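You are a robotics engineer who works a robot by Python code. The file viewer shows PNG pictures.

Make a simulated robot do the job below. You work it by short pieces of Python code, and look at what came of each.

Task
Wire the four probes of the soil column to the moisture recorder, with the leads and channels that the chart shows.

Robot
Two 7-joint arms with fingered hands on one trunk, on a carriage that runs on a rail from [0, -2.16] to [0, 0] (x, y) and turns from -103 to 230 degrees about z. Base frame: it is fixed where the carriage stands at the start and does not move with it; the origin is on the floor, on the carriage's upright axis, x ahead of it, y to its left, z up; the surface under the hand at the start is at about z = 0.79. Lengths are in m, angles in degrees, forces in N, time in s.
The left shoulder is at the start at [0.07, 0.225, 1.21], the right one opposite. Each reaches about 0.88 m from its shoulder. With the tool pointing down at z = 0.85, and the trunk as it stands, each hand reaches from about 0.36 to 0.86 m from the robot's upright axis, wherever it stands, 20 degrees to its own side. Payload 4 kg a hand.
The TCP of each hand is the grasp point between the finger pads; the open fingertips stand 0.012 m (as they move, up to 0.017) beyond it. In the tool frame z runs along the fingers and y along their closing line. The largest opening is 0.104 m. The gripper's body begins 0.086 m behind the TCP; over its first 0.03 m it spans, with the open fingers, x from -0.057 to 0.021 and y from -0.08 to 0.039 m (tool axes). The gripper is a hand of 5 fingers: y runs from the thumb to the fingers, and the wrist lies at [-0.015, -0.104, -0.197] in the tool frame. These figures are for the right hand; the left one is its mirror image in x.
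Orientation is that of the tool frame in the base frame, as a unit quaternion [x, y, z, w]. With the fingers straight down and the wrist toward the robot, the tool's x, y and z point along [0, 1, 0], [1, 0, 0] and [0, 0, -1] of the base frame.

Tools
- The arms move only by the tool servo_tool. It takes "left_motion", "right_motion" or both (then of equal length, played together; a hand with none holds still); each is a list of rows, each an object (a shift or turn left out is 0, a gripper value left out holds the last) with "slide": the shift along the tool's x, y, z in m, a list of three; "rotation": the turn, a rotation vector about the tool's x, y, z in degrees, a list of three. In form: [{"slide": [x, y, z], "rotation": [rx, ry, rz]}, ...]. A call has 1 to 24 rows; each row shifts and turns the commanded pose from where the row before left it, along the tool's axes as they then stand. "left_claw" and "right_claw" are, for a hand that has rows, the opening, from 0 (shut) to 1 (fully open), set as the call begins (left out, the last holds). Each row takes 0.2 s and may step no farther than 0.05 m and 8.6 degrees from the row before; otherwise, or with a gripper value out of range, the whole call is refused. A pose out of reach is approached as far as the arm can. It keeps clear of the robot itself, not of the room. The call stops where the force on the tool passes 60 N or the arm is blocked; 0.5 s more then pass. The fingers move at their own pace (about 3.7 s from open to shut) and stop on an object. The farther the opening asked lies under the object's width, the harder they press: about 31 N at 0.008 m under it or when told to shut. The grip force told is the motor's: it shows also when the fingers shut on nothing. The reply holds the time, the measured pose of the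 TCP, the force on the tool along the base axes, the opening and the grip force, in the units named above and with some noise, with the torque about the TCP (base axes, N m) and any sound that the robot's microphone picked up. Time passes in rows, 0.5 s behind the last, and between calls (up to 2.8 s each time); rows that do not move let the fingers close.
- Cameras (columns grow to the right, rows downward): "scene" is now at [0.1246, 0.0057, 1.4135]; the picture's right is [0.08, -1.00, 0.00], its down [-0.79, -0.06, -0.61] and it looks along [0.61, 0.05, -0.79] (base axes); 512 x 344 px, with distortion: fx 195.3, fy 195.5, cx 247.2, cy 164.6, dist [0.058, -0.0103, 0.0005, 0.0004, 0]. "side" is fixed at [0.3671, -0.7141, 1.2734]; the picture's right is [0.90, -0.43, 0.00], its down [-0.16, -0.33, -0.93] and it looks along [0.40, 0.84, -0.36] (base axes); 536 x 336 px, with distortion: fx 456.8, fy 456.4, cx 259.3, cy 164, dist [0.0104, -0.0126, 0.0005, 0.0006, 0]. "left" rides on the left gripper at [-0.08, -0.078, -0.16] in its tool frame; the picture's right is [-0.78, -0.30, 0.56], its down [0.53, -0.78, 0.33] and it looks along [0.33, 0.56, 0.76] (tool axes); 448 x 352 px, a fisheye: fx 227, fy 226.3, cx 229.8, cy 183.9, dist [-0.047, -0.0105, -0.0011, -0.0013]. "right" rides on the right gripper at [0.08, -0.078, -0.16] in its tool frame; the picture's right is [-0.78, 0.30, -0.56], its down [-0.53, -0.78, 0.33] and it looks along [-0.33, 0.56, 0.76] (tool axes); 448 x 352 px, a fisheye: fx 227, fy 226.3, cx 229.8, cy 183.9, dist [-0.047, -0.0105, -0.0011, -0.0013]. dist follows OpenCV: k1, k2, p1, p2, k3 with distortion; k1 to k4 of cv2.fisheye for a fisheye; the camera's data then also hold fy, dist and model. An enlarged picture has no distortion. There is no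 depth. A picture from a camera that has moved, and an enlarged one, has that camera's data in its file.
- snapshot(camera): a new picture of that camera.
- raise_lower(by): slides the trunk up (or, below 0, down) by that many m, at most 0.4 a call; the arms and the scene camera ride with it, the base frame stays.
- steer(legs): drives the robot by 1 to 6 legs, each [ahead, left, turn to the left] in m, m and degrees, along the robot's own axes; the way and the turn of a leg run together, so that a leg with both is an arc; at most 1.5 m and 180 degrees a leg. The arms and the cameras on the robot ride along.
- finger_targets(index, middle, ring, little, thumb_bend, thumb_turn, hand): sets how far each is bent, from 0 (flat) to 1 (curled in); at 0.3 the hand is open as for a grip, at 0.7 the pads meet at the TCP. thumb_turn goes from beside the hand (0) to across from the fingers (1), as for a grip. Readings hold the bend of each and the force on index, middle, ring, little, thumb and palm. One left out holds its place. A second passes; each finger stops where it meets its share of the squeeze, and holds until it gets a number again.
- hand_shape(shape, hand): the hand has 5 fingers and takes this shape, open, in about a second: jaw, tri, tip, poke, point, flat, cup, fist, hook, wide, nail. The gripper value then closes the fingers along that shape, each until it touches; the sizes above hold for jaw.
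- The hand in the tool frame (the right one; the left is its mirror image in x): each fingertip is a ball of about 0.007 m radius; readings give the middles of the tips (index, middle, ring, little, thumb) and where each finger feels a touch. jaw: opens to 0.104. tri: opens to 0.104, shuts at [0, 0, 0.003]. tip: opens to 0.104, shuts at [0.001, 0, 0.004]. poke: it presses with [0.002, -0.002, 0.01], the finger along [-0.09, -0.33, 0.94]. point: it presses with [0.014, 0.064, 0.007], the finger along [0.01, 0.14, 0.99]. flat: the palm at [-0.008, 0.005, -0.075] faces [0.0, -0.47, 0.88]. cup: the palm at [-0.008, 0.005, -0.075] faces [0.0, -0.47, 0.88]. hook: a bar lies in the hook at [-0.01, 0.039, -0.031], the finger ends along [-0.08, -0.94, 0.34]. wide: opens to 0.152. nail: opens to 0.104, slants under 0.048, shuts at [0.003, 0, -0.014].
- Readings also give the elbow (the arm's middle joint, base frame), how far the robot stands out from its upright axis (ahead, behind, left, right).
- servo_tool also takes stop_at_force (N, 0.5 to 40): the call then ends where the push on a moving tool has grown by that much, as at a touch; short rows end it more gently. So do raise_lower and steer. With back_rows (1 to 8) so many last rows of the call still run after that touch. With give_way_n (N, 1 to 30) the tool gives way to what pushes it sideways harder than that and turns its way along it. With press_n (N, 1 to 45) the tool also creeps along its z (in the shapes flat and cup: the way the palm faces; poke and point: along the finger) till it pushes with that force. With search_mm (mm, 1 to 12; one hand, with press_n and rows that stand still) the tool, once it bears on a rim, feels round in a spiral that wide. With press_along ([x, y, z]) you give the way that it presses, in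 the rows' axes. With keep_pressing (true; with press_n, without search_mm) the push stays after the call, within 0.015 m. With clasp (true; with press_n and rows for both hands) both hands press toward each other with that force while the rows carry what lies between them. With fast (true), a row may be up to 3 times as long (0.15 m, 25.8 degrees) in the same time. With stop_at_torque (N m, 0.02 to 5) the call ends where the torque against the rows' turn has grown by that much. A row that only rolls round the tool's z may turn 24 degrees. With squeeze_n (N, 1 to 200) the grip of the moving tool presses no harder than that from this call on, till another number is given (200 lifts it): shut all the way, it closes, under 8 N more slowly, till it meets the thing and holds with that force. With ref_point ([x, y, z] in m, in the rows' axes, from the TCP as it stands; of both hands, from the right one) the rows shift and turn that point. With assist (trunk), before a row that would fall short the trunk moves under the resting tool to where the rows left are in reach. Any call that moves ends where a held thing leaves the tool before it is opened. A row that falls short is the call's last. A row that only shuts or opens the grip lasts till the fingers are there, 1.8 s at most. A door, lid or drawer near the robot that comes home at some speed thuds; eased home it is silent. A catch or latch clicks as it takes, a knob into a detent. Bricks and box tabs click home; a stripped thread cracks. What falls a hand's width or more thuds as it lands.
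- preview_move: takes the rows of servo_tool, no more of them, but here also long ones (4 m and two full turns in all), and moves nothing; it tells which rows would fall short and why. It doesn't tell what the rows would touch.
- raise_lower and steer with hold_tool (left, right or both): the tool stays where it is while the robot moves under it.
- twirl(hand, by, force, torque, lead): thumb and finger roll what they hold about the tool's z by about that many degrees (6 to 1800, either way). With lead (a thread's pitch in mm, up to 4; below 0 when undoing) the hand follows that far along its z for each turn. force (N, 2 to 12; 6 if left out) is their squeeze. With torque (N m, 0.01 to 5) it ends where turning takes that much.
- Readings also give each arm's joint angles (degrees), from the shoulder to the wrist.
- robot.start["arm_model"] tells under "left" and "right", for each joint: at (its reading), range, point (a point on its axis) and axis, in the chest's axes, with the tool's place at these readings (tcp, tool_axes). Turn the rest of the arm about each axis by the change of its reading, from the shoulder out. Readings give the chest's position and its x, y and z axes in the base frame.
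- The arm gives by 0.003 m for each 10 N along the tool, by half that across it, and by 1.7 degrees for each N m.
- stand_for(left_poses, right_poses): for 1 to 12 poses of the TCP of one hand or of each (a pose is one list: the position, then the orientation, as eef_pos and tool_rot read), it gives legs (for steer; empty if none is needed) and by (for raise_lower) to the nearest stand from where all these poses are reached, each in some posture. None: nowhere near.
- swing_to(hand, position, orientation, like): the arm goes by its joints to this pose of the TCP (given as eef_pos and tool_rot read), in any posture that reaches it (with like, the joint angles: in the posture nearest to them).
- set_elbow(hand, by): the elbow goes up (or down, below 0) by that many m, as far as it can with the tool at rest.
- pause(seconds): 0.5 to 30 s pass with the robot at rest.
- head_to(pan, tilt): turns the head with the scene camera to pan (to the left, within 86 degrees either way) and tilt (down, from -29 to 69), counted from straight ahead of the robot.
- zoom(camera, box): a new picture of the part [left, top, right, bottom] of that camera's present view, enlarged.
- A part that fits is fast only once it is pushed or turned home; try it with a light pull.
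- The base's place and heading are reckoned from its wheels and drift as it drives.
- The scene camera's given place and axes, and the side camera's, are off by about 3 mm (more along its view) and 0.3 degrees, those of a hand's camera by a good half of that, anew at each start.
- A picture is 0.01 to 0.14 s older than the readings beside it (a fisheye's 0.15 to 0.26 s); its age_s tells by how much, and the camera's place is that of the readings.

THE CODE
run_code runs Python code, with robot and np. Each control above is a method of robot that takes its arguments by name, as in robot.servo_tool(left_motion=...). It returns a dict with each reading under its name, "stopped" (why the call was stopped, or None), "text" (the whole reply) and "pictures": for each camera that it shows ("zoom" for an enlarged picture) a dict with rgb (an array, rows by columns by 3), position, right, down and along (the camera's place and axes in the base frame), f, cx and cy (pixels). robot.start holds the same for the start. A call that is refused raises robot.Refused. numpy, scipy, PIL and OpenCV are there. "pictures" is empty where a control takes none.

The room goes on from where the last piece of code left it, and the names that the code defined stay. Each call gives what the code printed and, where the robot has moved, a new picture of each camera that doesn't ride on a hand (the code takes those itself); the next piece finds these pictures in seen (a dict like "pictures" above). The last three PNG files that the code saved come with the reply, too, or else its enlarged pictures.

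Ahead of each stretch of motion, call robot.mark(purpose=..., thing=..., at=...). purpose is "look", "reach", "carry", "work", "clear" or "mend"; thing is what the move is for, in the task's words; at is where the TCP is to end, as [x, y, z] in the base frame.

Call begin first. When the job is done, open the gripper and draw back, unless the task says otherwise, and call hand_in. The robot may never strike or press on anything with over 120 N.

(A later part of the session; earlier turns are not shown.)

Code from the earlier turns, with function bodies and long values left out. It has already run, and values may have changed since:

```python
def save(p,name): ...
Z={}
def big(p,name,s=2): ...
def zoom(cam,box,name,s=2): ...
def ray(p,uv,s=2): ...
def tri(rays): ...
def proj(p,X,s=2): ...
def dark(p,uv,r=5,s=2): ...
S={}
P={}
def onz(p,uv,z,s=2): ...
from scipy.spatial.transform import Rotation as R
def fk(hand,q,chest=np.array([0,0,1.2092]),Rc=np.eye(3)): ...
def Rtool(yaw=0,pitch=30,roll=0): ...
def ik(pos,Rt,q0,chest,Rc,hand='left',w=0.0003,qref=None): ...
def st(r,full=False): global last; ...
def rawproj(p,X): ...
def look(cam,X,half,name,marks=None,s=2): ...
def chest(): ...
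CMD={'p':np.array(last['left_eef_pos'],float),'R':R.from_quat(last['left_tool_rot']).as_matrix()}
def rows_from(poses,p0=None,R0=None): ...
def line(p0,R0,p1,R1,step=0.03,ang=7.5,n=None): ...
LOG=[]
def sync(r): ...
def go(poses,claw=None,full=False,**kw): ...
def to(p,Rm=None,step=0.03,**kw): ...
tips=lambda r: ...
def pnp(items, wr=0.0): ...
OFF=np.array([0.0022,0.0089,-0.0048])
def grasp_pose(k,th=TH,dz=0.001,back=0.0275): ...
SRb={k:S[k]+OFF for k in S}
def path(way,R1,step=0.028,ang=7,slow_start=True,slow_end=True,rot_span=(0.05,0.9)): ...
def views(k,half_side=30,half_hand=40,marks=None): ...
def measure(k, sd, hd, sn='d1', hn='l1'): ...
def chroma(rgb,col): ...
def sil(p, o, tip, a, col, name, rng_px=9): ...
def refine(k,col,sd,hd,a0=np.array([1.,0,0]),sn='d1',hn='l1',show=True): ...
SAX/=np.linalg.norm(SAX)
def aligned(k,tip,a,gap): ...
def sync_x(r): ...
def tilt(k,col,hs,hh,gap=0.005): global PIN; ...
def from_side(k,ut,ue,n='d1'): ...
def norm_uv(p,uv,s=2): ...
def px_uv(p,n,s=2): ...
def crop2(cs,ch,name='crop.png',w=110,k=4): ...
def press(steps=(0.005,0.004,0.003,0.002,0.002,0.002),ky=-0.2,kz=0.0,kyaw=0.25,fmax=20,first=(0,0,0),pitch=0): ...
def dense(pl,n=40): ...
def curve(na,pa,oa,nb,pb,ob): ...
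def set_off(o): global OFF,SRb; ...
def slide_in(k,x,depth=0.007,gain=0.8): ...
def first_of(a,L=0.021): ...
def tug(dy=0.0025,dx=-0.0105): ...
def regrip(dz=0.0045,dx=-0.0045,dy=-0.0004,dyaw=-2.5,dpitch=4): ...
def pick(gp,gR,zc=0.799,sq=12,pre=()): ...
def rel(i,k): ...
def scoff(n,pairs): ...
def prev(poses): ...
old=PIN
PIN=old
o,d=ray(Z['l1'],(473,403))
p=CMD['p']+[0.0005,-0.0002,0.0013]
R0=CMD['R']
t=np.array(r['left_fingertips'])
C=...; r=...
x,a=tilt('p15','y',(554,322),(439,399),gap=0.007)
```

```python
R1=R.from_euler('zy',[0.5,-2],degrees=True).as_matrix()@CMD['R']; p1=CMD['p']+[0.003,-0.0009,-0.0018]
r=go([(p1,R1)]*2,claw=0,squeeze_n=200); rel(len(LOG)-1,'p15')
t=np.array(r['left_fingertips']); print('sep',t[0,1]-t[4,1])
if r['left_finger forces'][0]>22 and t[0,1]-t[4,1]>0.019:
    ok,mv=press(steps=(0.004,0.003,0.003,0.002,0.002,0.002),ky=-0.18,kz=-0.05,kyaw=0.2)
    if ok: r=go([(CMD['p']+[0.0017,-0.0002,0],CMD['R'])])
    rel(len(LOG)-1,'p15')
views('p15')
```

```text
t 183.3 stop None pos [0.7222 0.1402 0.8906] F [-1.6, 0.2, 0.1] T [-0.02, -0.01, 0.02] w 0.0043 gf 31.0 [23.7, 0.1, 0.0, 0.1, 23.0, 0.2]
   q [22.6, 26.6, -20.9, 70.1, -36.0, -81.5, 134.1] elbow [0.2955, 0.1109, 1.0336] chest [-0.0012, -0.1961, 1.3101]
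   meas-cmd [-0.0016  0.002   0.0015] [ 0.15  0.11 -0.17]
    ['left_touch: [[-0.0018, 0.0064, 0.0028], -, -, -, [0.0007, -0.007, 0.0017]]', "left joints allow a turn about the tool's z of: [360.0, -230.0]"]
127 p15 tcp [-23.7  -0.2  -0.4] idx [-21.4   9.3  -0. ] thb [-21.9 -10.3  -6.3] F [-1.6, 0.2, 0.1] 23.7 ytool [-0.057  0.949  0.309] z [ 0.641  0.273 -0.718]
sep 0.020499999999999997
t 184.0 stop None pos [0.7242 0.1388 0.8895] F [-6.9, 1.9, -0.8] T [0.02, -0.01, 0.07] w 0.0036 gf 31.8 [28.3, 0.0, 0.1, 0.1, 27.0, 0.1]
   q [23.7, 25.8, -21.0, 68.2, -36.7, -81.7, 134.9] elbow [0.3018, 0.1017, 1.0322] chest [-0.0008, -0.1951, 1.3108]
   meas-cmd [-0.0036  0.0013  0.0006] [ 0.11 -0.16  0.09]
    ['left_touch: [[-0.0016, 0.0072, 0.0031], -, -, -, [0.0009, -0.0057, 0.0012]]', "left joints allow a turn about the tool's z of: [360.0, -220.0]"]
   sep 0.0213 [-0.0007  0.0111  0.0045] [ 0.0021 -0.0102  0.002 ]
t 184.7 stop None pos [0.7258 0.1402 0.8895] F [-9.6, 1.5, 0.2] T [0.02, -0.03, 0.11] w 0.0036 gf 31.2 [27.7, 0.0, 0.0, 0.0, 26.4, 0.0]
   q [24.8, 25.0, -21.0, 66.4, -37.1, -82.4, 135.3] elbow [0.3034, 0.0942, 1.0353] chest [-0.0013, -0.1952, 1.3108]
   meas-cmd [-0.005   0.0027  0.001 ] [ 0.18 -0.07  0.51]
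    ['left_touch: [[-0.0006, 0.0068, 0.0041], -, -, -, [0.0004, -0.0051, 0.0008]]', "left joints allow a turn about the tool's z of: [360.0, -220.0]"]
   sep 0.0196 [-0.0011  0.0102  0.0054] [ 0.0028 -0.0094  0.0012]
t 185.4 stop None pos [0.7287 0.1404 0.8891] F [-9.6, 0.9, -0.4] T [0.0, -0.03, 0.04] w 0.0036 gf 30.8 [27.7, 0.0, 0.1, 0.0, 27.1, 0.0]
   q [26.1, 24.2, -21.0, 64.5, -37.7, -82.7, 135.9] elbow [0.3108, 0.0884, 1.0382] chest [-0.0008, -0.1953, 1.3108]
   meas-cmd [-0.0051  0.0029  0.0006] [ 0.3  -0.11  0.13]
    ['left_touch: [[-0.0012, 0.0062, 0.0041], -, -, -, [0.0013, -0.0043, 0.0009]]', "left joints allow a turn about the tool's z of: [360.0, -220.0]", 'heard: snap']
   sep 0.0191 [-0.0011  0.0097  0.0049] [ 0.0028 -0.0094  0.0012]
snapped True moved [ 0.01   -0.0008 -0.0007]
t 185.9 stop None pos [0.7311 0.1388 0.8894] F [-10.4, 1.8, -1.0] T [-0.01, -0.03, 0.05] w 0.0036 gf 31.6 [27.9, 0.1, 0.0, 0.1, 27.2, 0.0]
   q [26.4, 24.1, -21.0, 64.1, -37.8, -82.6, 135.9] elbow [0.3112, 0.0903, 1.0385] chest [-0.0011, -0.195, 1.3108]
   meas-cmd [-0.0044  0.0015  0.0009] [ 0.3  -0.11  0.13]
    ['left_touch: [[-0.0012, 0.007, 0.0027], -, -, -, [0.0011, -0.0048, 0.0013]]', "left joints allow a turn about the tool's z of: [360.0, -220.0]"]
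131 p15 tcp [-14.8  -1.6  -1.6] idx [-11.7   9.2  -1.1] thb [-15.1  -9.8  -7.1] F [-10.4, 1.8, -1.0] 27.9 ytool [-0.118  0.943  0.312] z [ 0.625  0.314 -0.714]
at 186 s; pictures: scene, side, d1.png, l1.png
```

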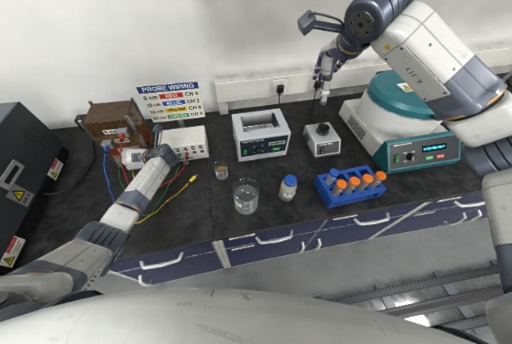

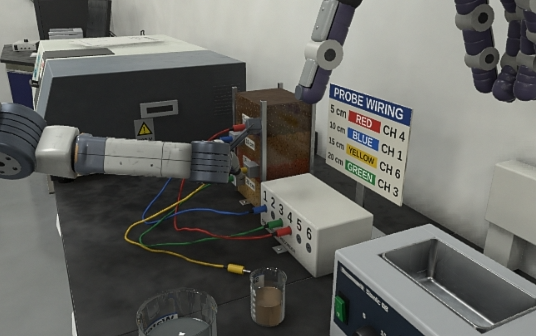

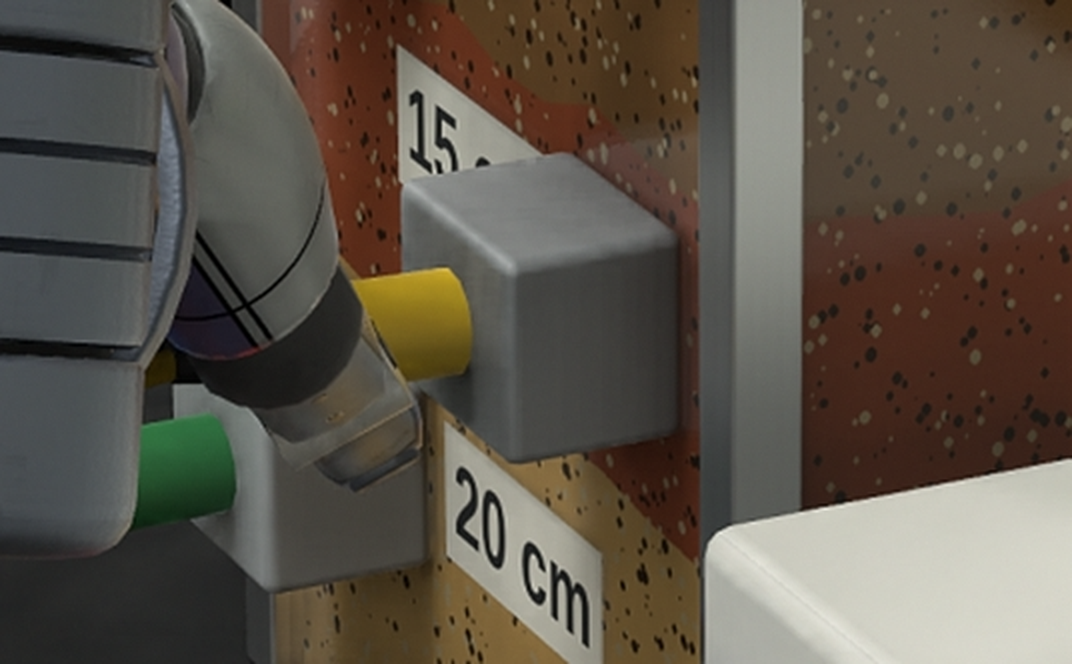

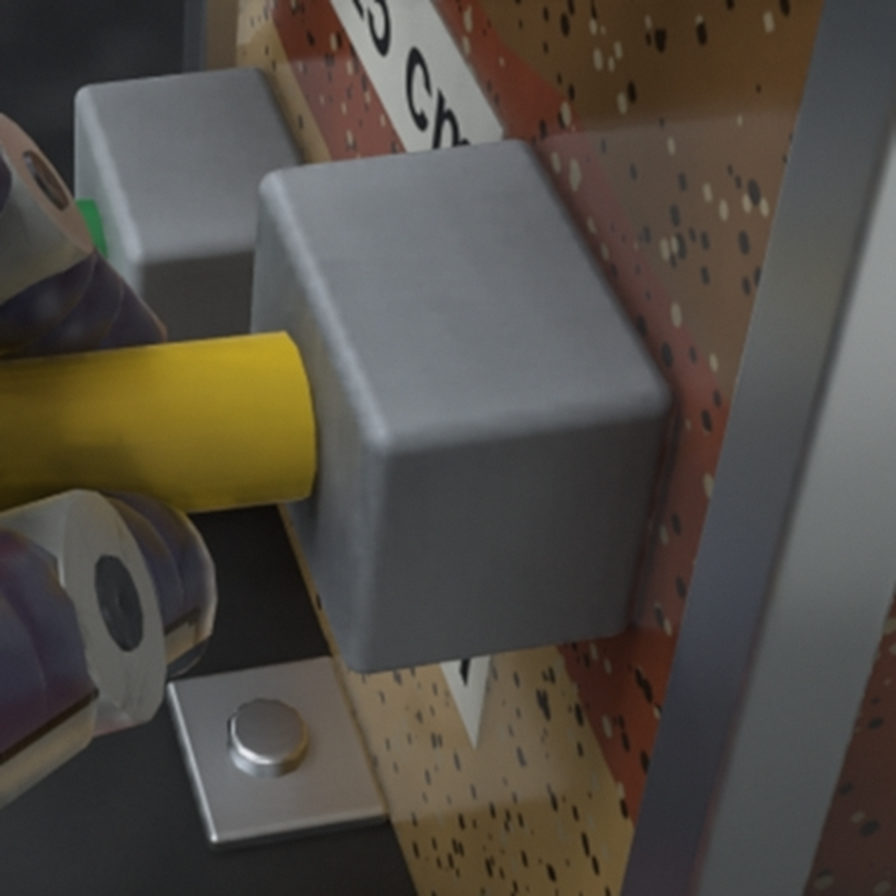

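```python
r=tug(dy=0.0016,dx=-0.0095); rel(len(LOG)-1,'p15')
ring=[S['p15']+[0,0.007*np.cos(t),0.007*np.sin(t)] for t in np.linspace(0,2*np.pi,12,endpoint=False)]
look('side',S['p15'],25,'d2',ring)
look('side',np.array([0.63,-0.08,0.803]),40,'d1')
look('scene',np.array([0.62,-0.08,0.81]),55,'s1')
```

```text
t 187.1 stop None pos [0.7277 0.1391 0.8893] F [3.4, 1.7, -2.7] T [0.03, 0.02, -0.01] w 0.004 gf 30.5 [27.0, 0.0, 0.1, 0.1, 28.5, 0.1]
   q [24.0, 25.6, -20.8, 67.8, -36.9, -81.4, 134.6] elbow [0.3032, 0.1015, 1.0344] chest [0.0009, -0.1952, 1.3101]
   meas-cmd [0.0017 0.0002 0.0011] [ 0.44 -0.01 -0.14]
    ['left_mean force: [3.82, 1.34, -2.1]', 'left_touch: [[-0.0018, 0.0066, 0.0034], -, -, -, [-0.0014, -0.006, 0.0023]]', 'right_mean force: [-0.06, -0.05, 0.07]', "left joints allow a turn about the tool's z of: [360.0, -220.0]"]
132 p15 tcp [-18.2  -1.3  -1.7] idx [-15.1   9.2  -0.4] thb [-15.6 -10.5  -5.8] F [3.4, 1.7, -2.7] 27.0 ytool [-0.072  0.947  0.314] z [ 0.638  0.286 -0.715]
at 187 s; pictures: scene, side, d2.png, d1.png, s1.png
```

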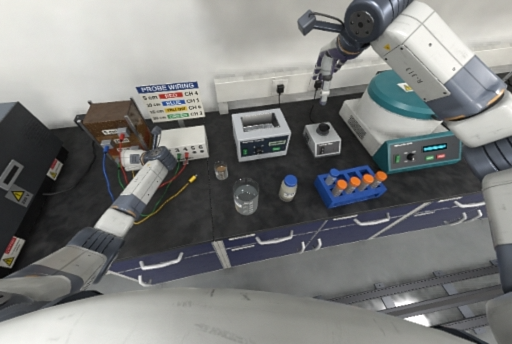

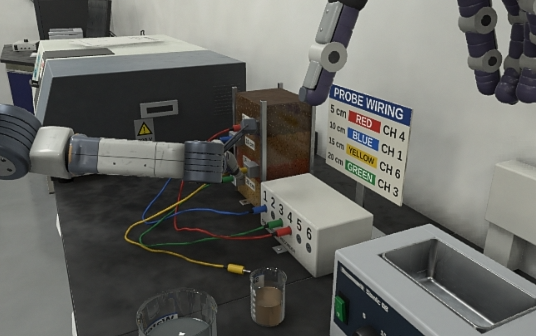

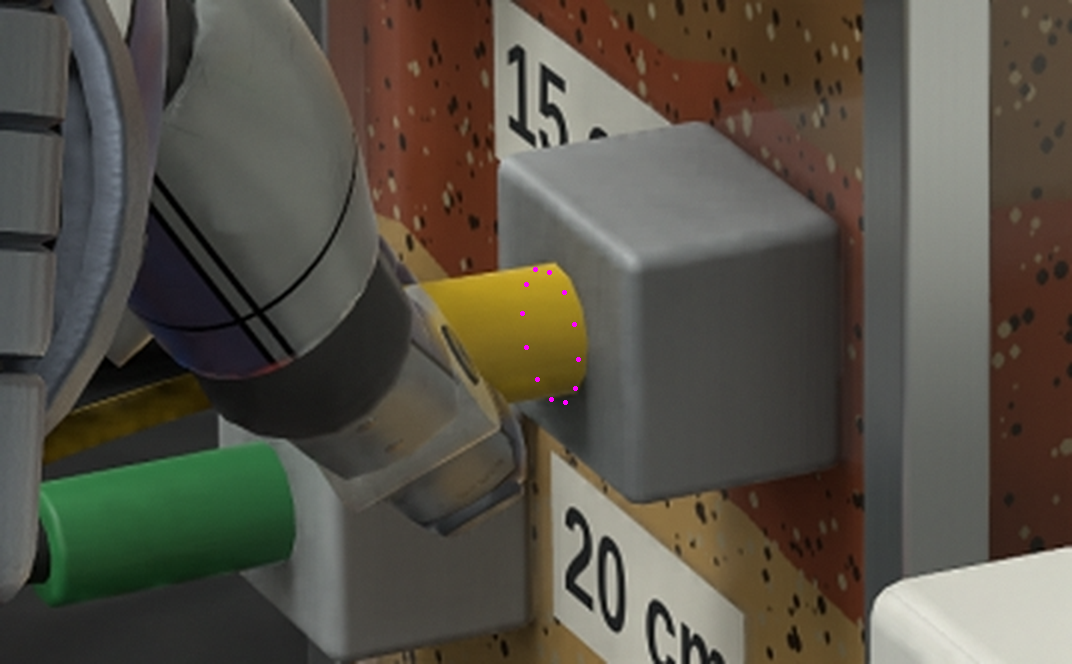

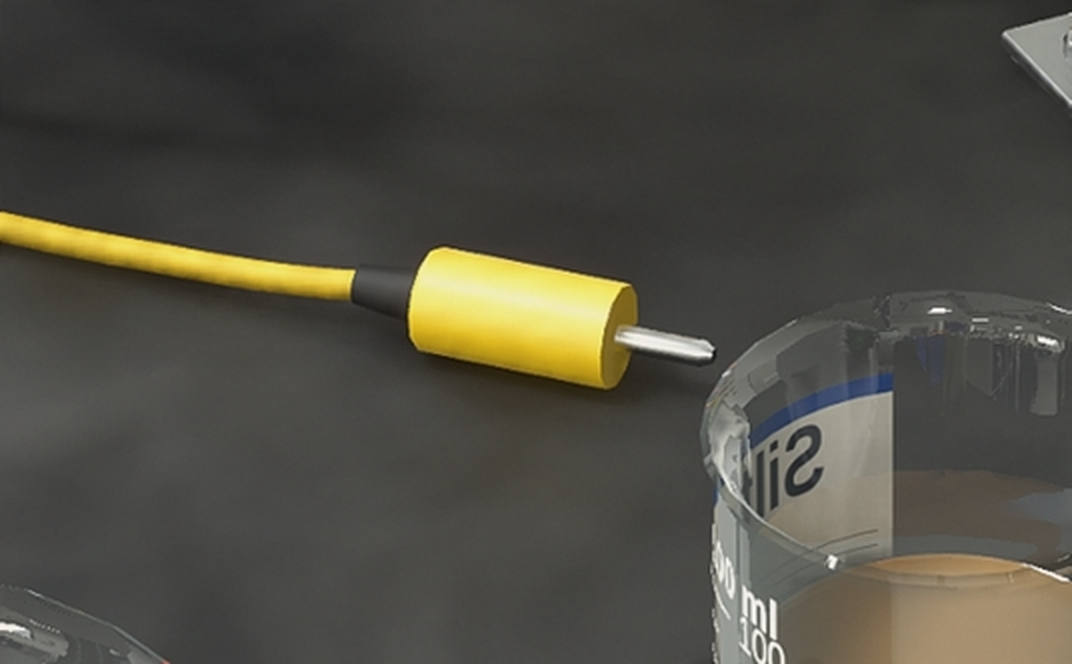

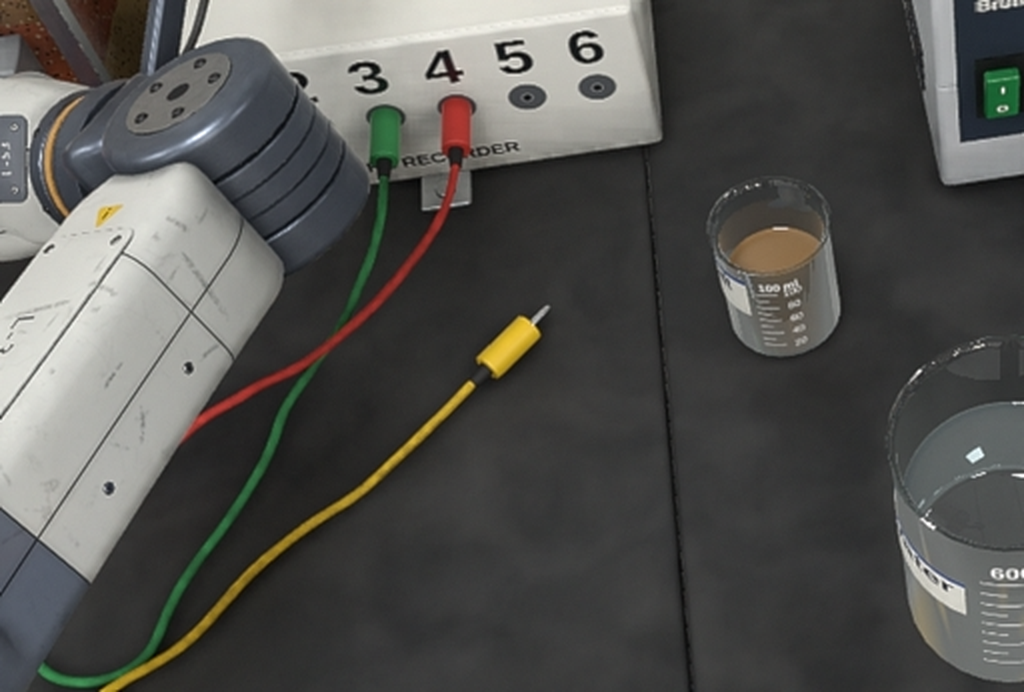

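```python
from_side('y2',(712,352),(353,285))
set_off([0.0012,0.006,-0.0048])
gp,gR=grasp_pose('y2',back=0.029)
v=P['y2'][0]-P['y2'][1]; yaw=np.degrees(np.arctan2(v[1],v[0])); gR=Rtool(yaw+1,35,-0.7)
c=CMD['p'].copy(); R0=CMD['R']
print(gp,prev([(c+[-0.025,-0.03,0.032],R0),(gp+[0,0,0.08],gR),(gp,gR),(SRb['c6']+[-0.04,0,0.007],Rtool(0,35,0)),(SRb['c6']+[-0.003,-0.003,0.002],Rtool(4,39,0))]))
```

```text
y2 (array([ 0.6487, -0.0937,  0.8033]), array([ 0.6116, -0.0586,  0.8033])) 0.0511 -43.4
[ 0.6277 -0.0661  0.802 ] every row is in reach
left fingertips at the last pose, as now bent (base frame): [[0.744, -0.115, 0.841], [0.697, -0.13, 0.883], [0.681, -0.134, 0.879], [0.669, -0.136, 0.875], [0.743, -0.135, 0.842]]
at 187 s; pictures: scene, side
```

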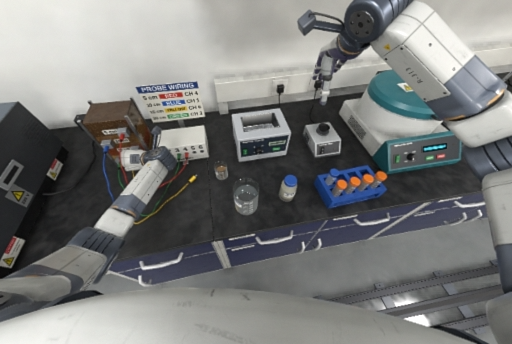

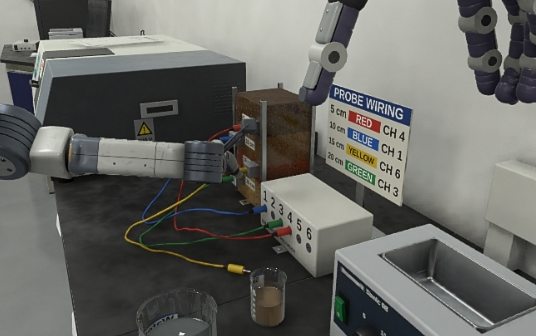

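```python
robot.mark(purpose='clear',thing='yellow plug in the 15 cm probe',at=[float(v) for v in c+[-0.018,-0.022,0.032]])
r=go([(c+[0.002,0,0],R0)]*4,claw=0.215)
pre=gp+[-0.006,-0.007,0.036]
robot.mark(purpose='reach',thing='yellow lead, second plug',at=[float(v) for v in gp])
c1=c+[-0.004,-0.003,0.010]; c2=c+[-0.009,-0.007,0.021]
keep=CMD['p'].copy(); CMD['p']=c2
ps=path([c+[-0.018,-0.024,0.033],[0.68,0.04,0.925],[0.632,-0.055,0.895],pre+[-0.001,-0.002,0.022],pre],gR,slow_start=False,rot_span=(0.15,0.88))
CMD['p']=keep
r=go([(c1,R0),(c2,R0)]+ps+[ps[-1]])
look('left',gp+[0,0,0.012],55,'l1',[P['y2'][0]+OFF,P['y2'][1]+OFF])
look('side',np.array([0.63,-0.06,0.82]),55,'d1',[P['y2'][0],P['y2'][1]])
look('scene',np.array([0.62,0.02,0.87]),70,'s1')
```

```text
t 188.4 stop None pos [0.7283 0.138  0.8892] F [0.2, -0.8, -0.1] T [-0.03, 0.0, 0.0] w 0.0246 gf 0.1 [0.1, 0.0, 0.1, 0.1, 0.0, 0.1]
   q [24.1, 25.4, -20.9, 67.5, -37.0, -81.3, 134.7] elbow [0.3051, 0.0982, 1.0334] chest [0.0008, -0.1955, 1.3098]
   meas-cmd [ 0.0003 -0.0009  0.001 ] [ 0.4  -0.02 -0.04]
    ['left_mean force: [0.01, 0.09, -0.13]', 'right_mean force: [0.0, 0.05, 0.02]', "left joints allow a turn about the tool's z of: [360.0, -220.0]"]
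t 191.6 stop None pos [ 0.6208 -0.073   0.8388] F [0.2, -0.6, 0.1] T [0.04, -0.01, -0.03] w 0.024 gf 0.1 [0.0, 0.1, 0.0, 0.1, 0.0, 0.0]
   q [6.6, 30.5, -28.1, 97.8, -13.1, -62.6, 114.8] elbow [0.2177, 0.147, 1.0157] chest [0.0006, -0.1955, 1.3097]
   meas-cmd [-0.0009  0.0001  0.0008] [-0.   -0.35  0.06]
    ["left joints allow a turn about the tool's z of: [340.0, -210.0]"]
at 192 s; pictures: scene, side, l1.png, d1.png, s1.png
```

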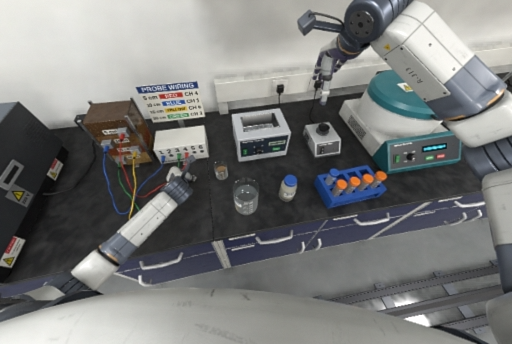

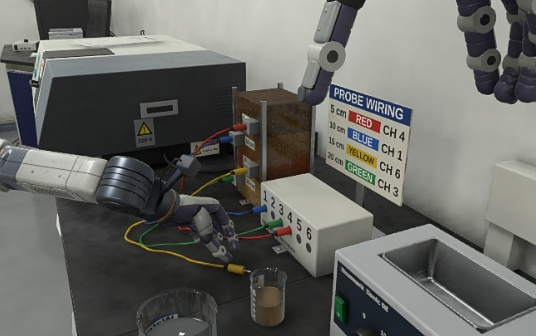

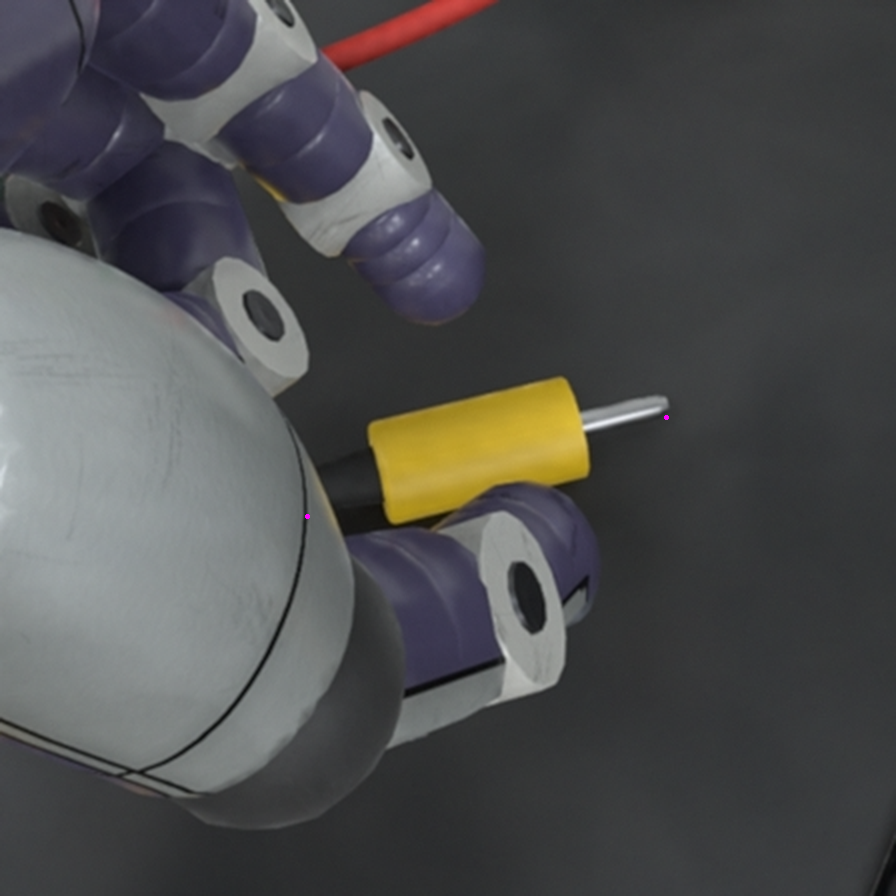

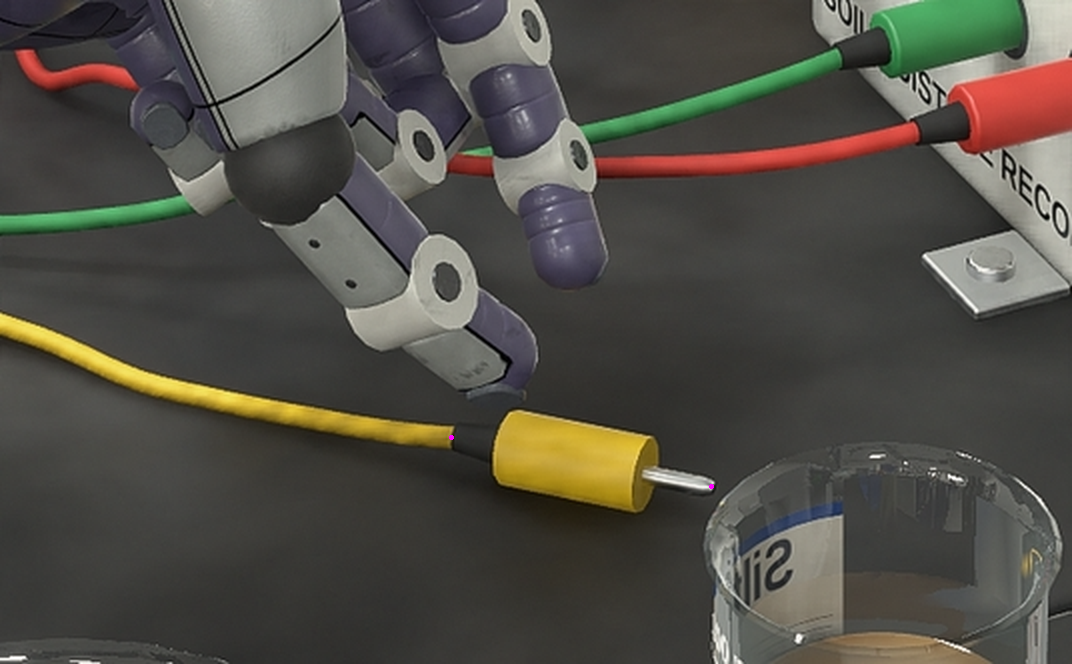

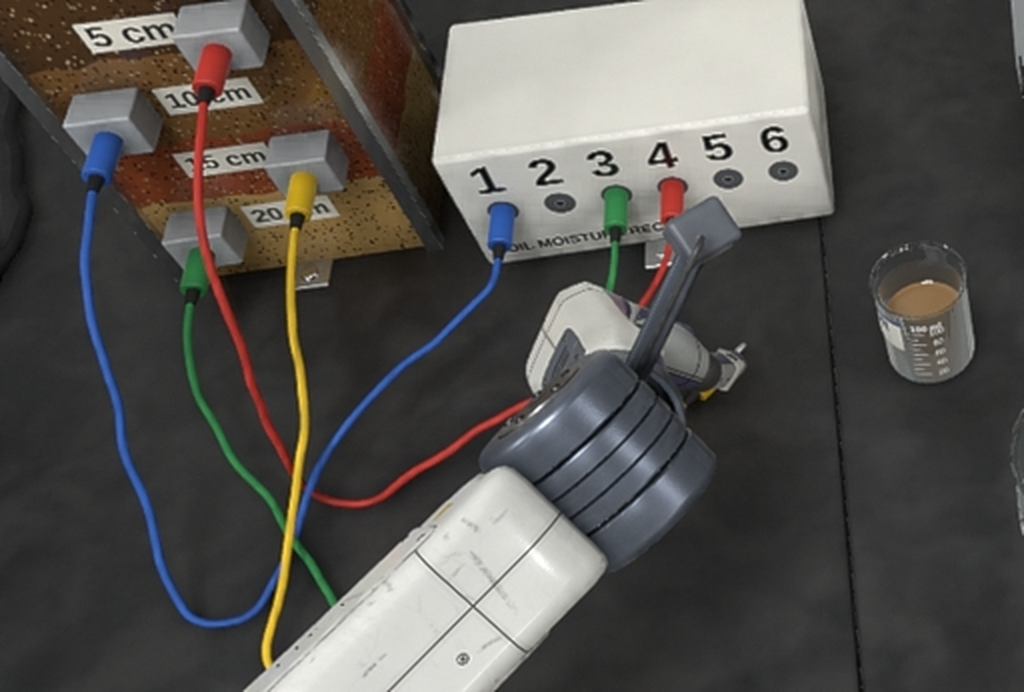

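```python
g=gp+np.array([0.0009,0.0006,0])
r=pick(g,gR,zc=0.799,sq=12,pre=[(np.array([g[0]-0.003,g[1]-0.003,0.825]),gR)])
look('left',gp+[0,0,0.008],50,'l1')
look('side',np.array([0.63,-0.06,0.82]),55,'d1')
```

```text
t 193.1 stop None pos [ 0.6285 -0.0639  0.8017] F [-0.6, 1.6, 5.4] T [-0.05, 0.03, -0.04] w 0.0216 gf 0.0 [1.1, 0.0, 0.1, 0.1, 4.1, 0.0]
   q [6.5, 28.7, -28.0, 90.2, -15.8, -55.7, 116.7] elbow [0.2171, 0.1398, 1.01] chest [-0.0005, -0.1951, 1.3107]
   meas-cmd [-0.0001  0.0016  0.0027] [-0.01 -0.58  0.22]
    ['left_touch: [[0.0047, 0.0188, 0.0114], -, -, -, [0.0045, -0.0194, 0.0119]]', "left joints allow a turn about the tool's z of: [340.0, -200.0]"]
t 194.9 stop None pos [ 0.6281 -0.0647  0.8015] F [-0.2, 0.4, 4.4] T [-0.01, 0.0, -0.01] w 0.007 gf 11.6 [10.9, 0.0, 0.0, 0.0, 12.4, 0.0]
   q [6.5, 28.6, -28.0, 90.1, -15.8, -55.7, 116.7] elbow [0.2171, 0.1398, 1.01] chest [-0.0003, -0.1952, 1.3107]
   tips [[-0.0014, 0.0109, 0.0037], [0.008, -0.0041, -0.0567], [0.0253, -0.0069, -0.0635], [0.0359, -0.0072, -0.0682], [-0.0014, -0.012, 0.0031]] [0.66, 0.99, 1.0, 1.0, 0.67, 1.0]
   meas-cmd [-0.0005  0.0008  0.0025] [-0.01 -0.58  0.22]
    ['left_mean force: [-0.66, 0.52, 4.69]', 'left_touch: [[-0.0005, 0.0068, 0.005], -, -, -, [-0.0009, -0.0074, 0.0049]]', 'right_mean force: [-0.02, 0.07, 0.11]', "left joints allow a turn about the tool's z of: [340.0, -200.0]"]
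at 195 s; pictures: scene, side, l1.png, d1.png
```

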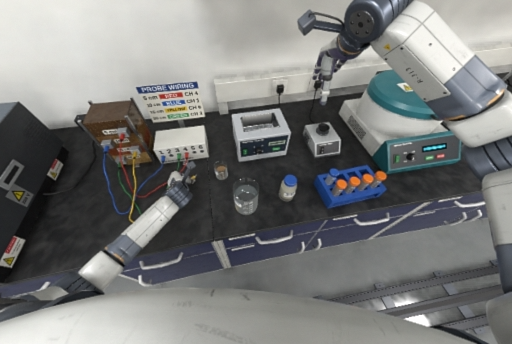

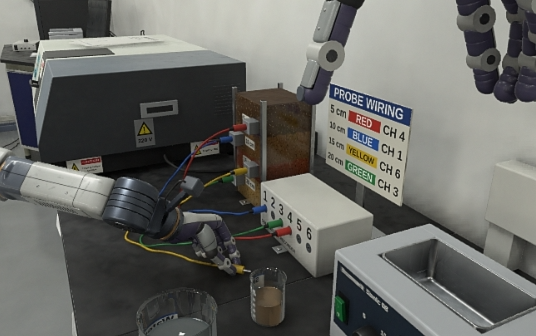

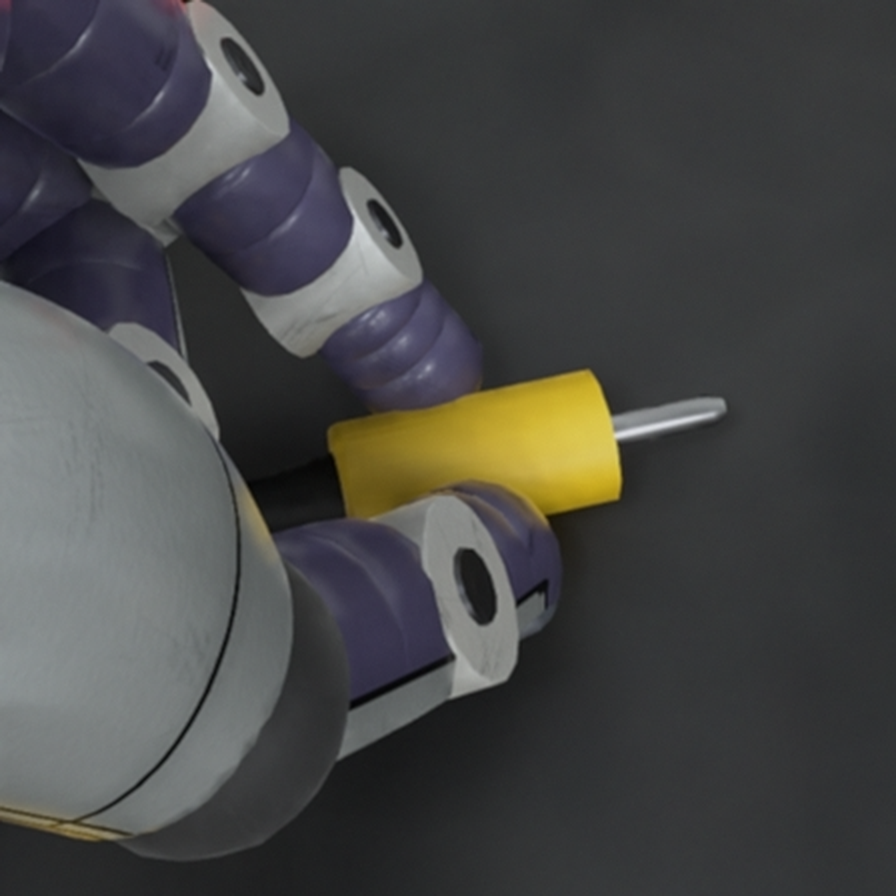

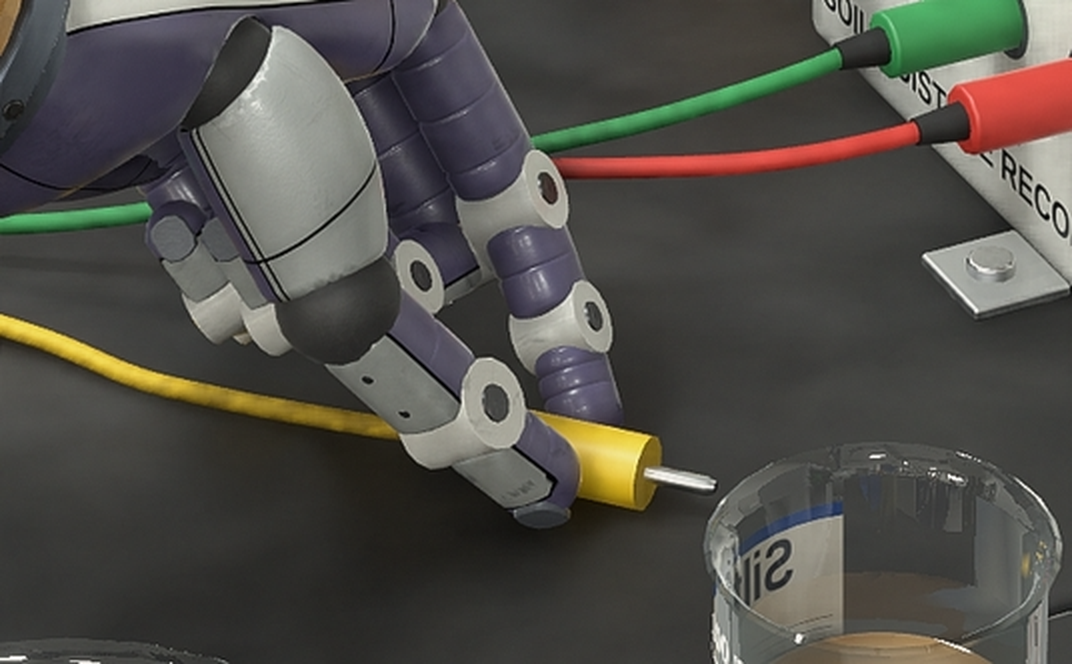

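```python
g=CMD['p'].copy()
set_off([0.002,0.0062,-0.0055])
TIP0=np.array([-0.0235,-0.001,0.0215])
R6=Rtool(3,35,0)
tgt=SRb['c6']-SAX*0.007-R6@TIP0
robot.mark(purpose='carry',thing='yellow plug to channel 6',at=[float(v) for v in tgt])
ps=path([g+[0,-0.002,0.025],[0.642,-0.082,0.859],[0.678,-0.114,0.857],tgt+[-0.009,0,0.001],tgt],R6,step=0.02,rot_span=(0.18,0.85))
r=go(ps+[ps[-1]]*2,full=True)
views('c6')
```

```text
t 197.9 stop None pos [ 0.7052 -0.1225  0.8438] F [-0.1, -0.3, -0.4] T [-0.01, -0.01, -0.01] w 0.0091 gf 5.3 [5.1, 0.0, 0.0, 0.0, 5.0, 0.0]
   q [34.1, 2.2, -27.8, 55.7, -32.4, -88.8, 143.8] elbow [0.3242, -0.0477, 1.0358] chest [-0.0008, -0.1962, 1.3097]
   tips [[-0.0009, 0.0104, 0.0038], [0.0076, -0.0031, -0.0583], [0.025, -0.0047, -0.0641], [0.0357, -0.0055, -0.0697], [-0.0008, -0.0125, 0.0029]] [0.66, 1.0, 1.0, 1.0, 0.67, 1.0]
   meas-cmd [-0.0021  0.0009 -0.0002] [-0.13 -0.42 -0.28]
    ['left_mean force: [0.05, -0.39, -0.35]', 'left_touch: [[0.0001, 0.0067, 0.0054], -, -, -, [-0.0003, -0.0068, 0.0052]]', 'right_mean force: [-0.33, 0.12, 0.16]', "left joints allow a turn about the tool's z of: [360.0, -70.0]"]
at 198 s; pictures: scene, side, d1.png, l1.png
```

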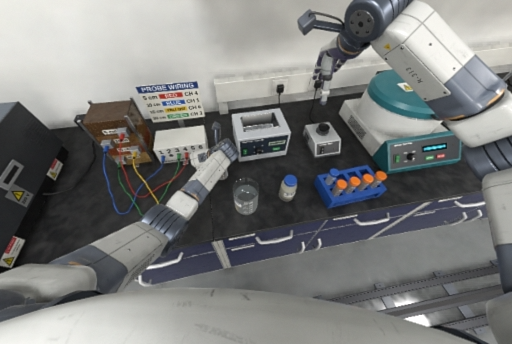

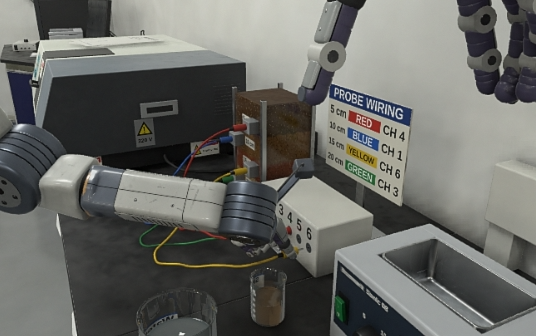

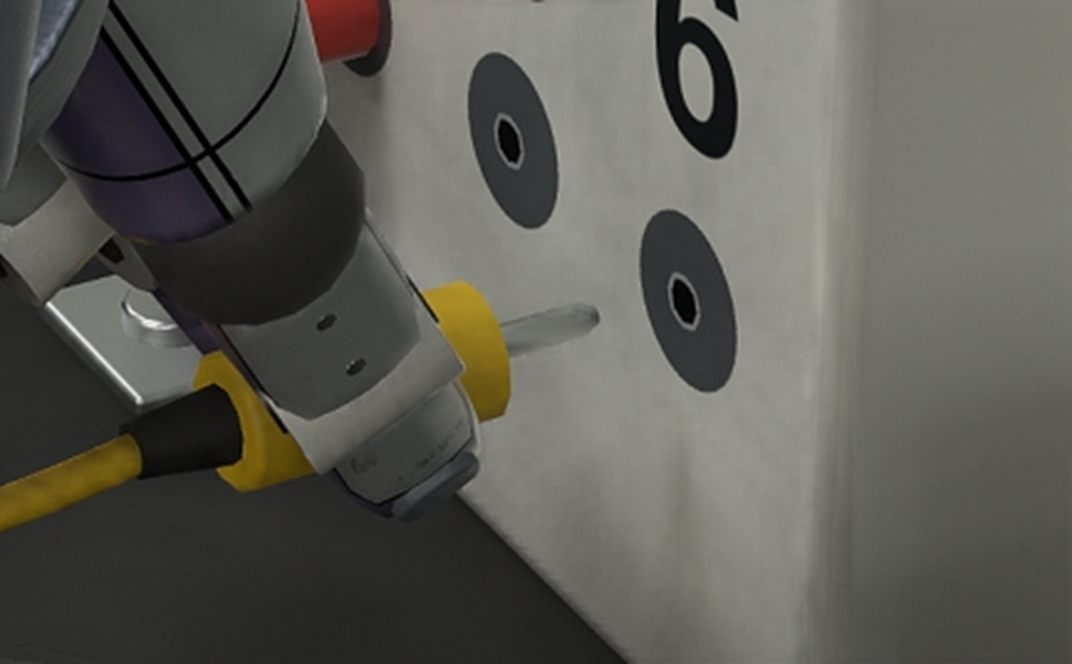

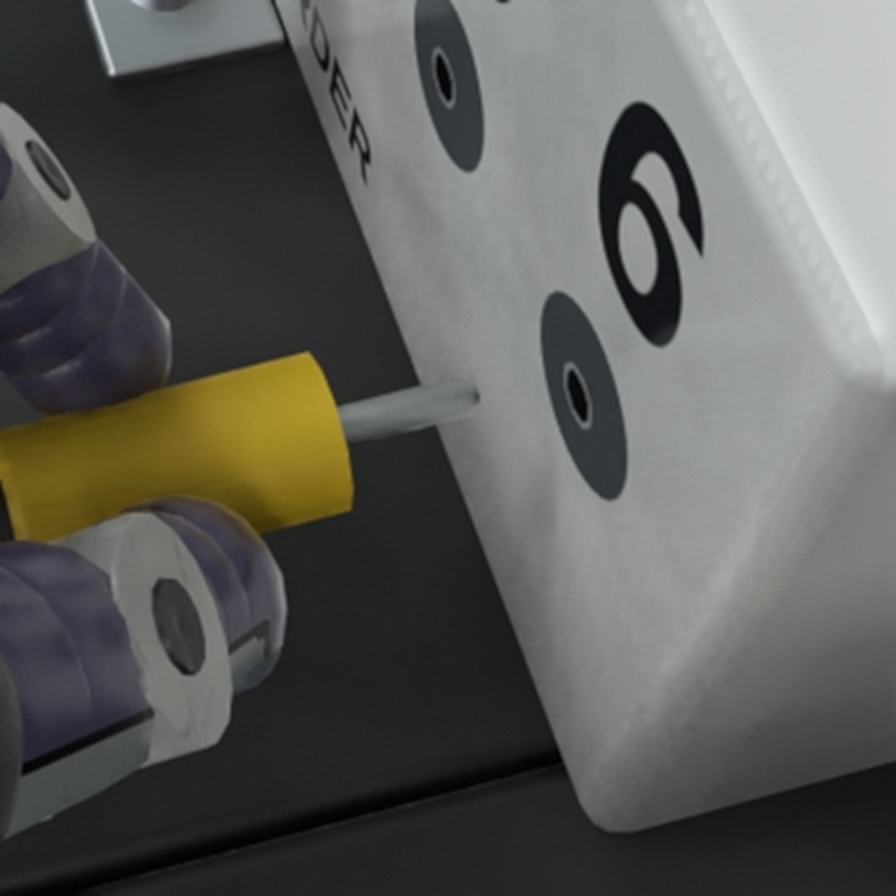

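```python
x,a=refine('c6','y',dict(hole=(684,301),tip=(599,316)),dict(hole=(577,396),tip=(478,395)))
p1,R1=aligned('c6',x,a,0.0035); print(p1-CMD['p'],np.degrees(R.from_matrix(R1@CMD['R'].T).as_rotvec()))
if np.linalg.norm(p1-CMD['p'])<0.012 and a[0]>0.99:
    robot.mark(purpose='work',thing='yellow plug into channel 6',at=[float(v) for v in p1+[0.015,0,0]])
    r=go(line(CMD['p'],CMD['R'],p1,R1,n=2)+[(p1,R1)]*2)
    views('c6')
```

```text
tip-hole mm [-7.77  3.   -1.24] res [ 0.08 -0.05  0.  ] yaw 0.63 pitch up 0.21 rad 0.00683 n [16, 45] med 0.046
tip in tool [-0.0223  0.0021  0.0222]
[ 0.0043 -0.0028  0.0014] [-0.0008  0.2064 -0.4045]
t 198.8 stop None pos [ 0.7089 -0.1248  0.846 ] F [0.5, 0.6, 0.0] T [-0.02, -0.03, -0.01] w 0.0088 gf 5.6 [5.0, 0.0, 0.0, 0.1, 5.0, 0.0]
   q [35.3, 1.6, -27.6, 54.0, -32.2, -88.7, 143.5] elbow [0.3292, -0.0512, 1.0412] chest [-0.0008, -0.196, 1.3097]
   meas-cmd [-0.0026  0.0014  0.0007] [ 0.11 -0.01  0.08]
    ['left_mean force: [-0.07, 0.13, -0.48]', 'left_touch: [[0.0, 0.0063, 0.0054], -, -, -, [-0.0014, -0.0068, 0.0052]]', 'right_mean force: [-0.45, 0.19, -0.22]', "left joints allow a turn about the tool's z of: [360.0, -70.0]"]
at 199 s; pictures: scene, side, fit.png, d1.png, l1.png
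```

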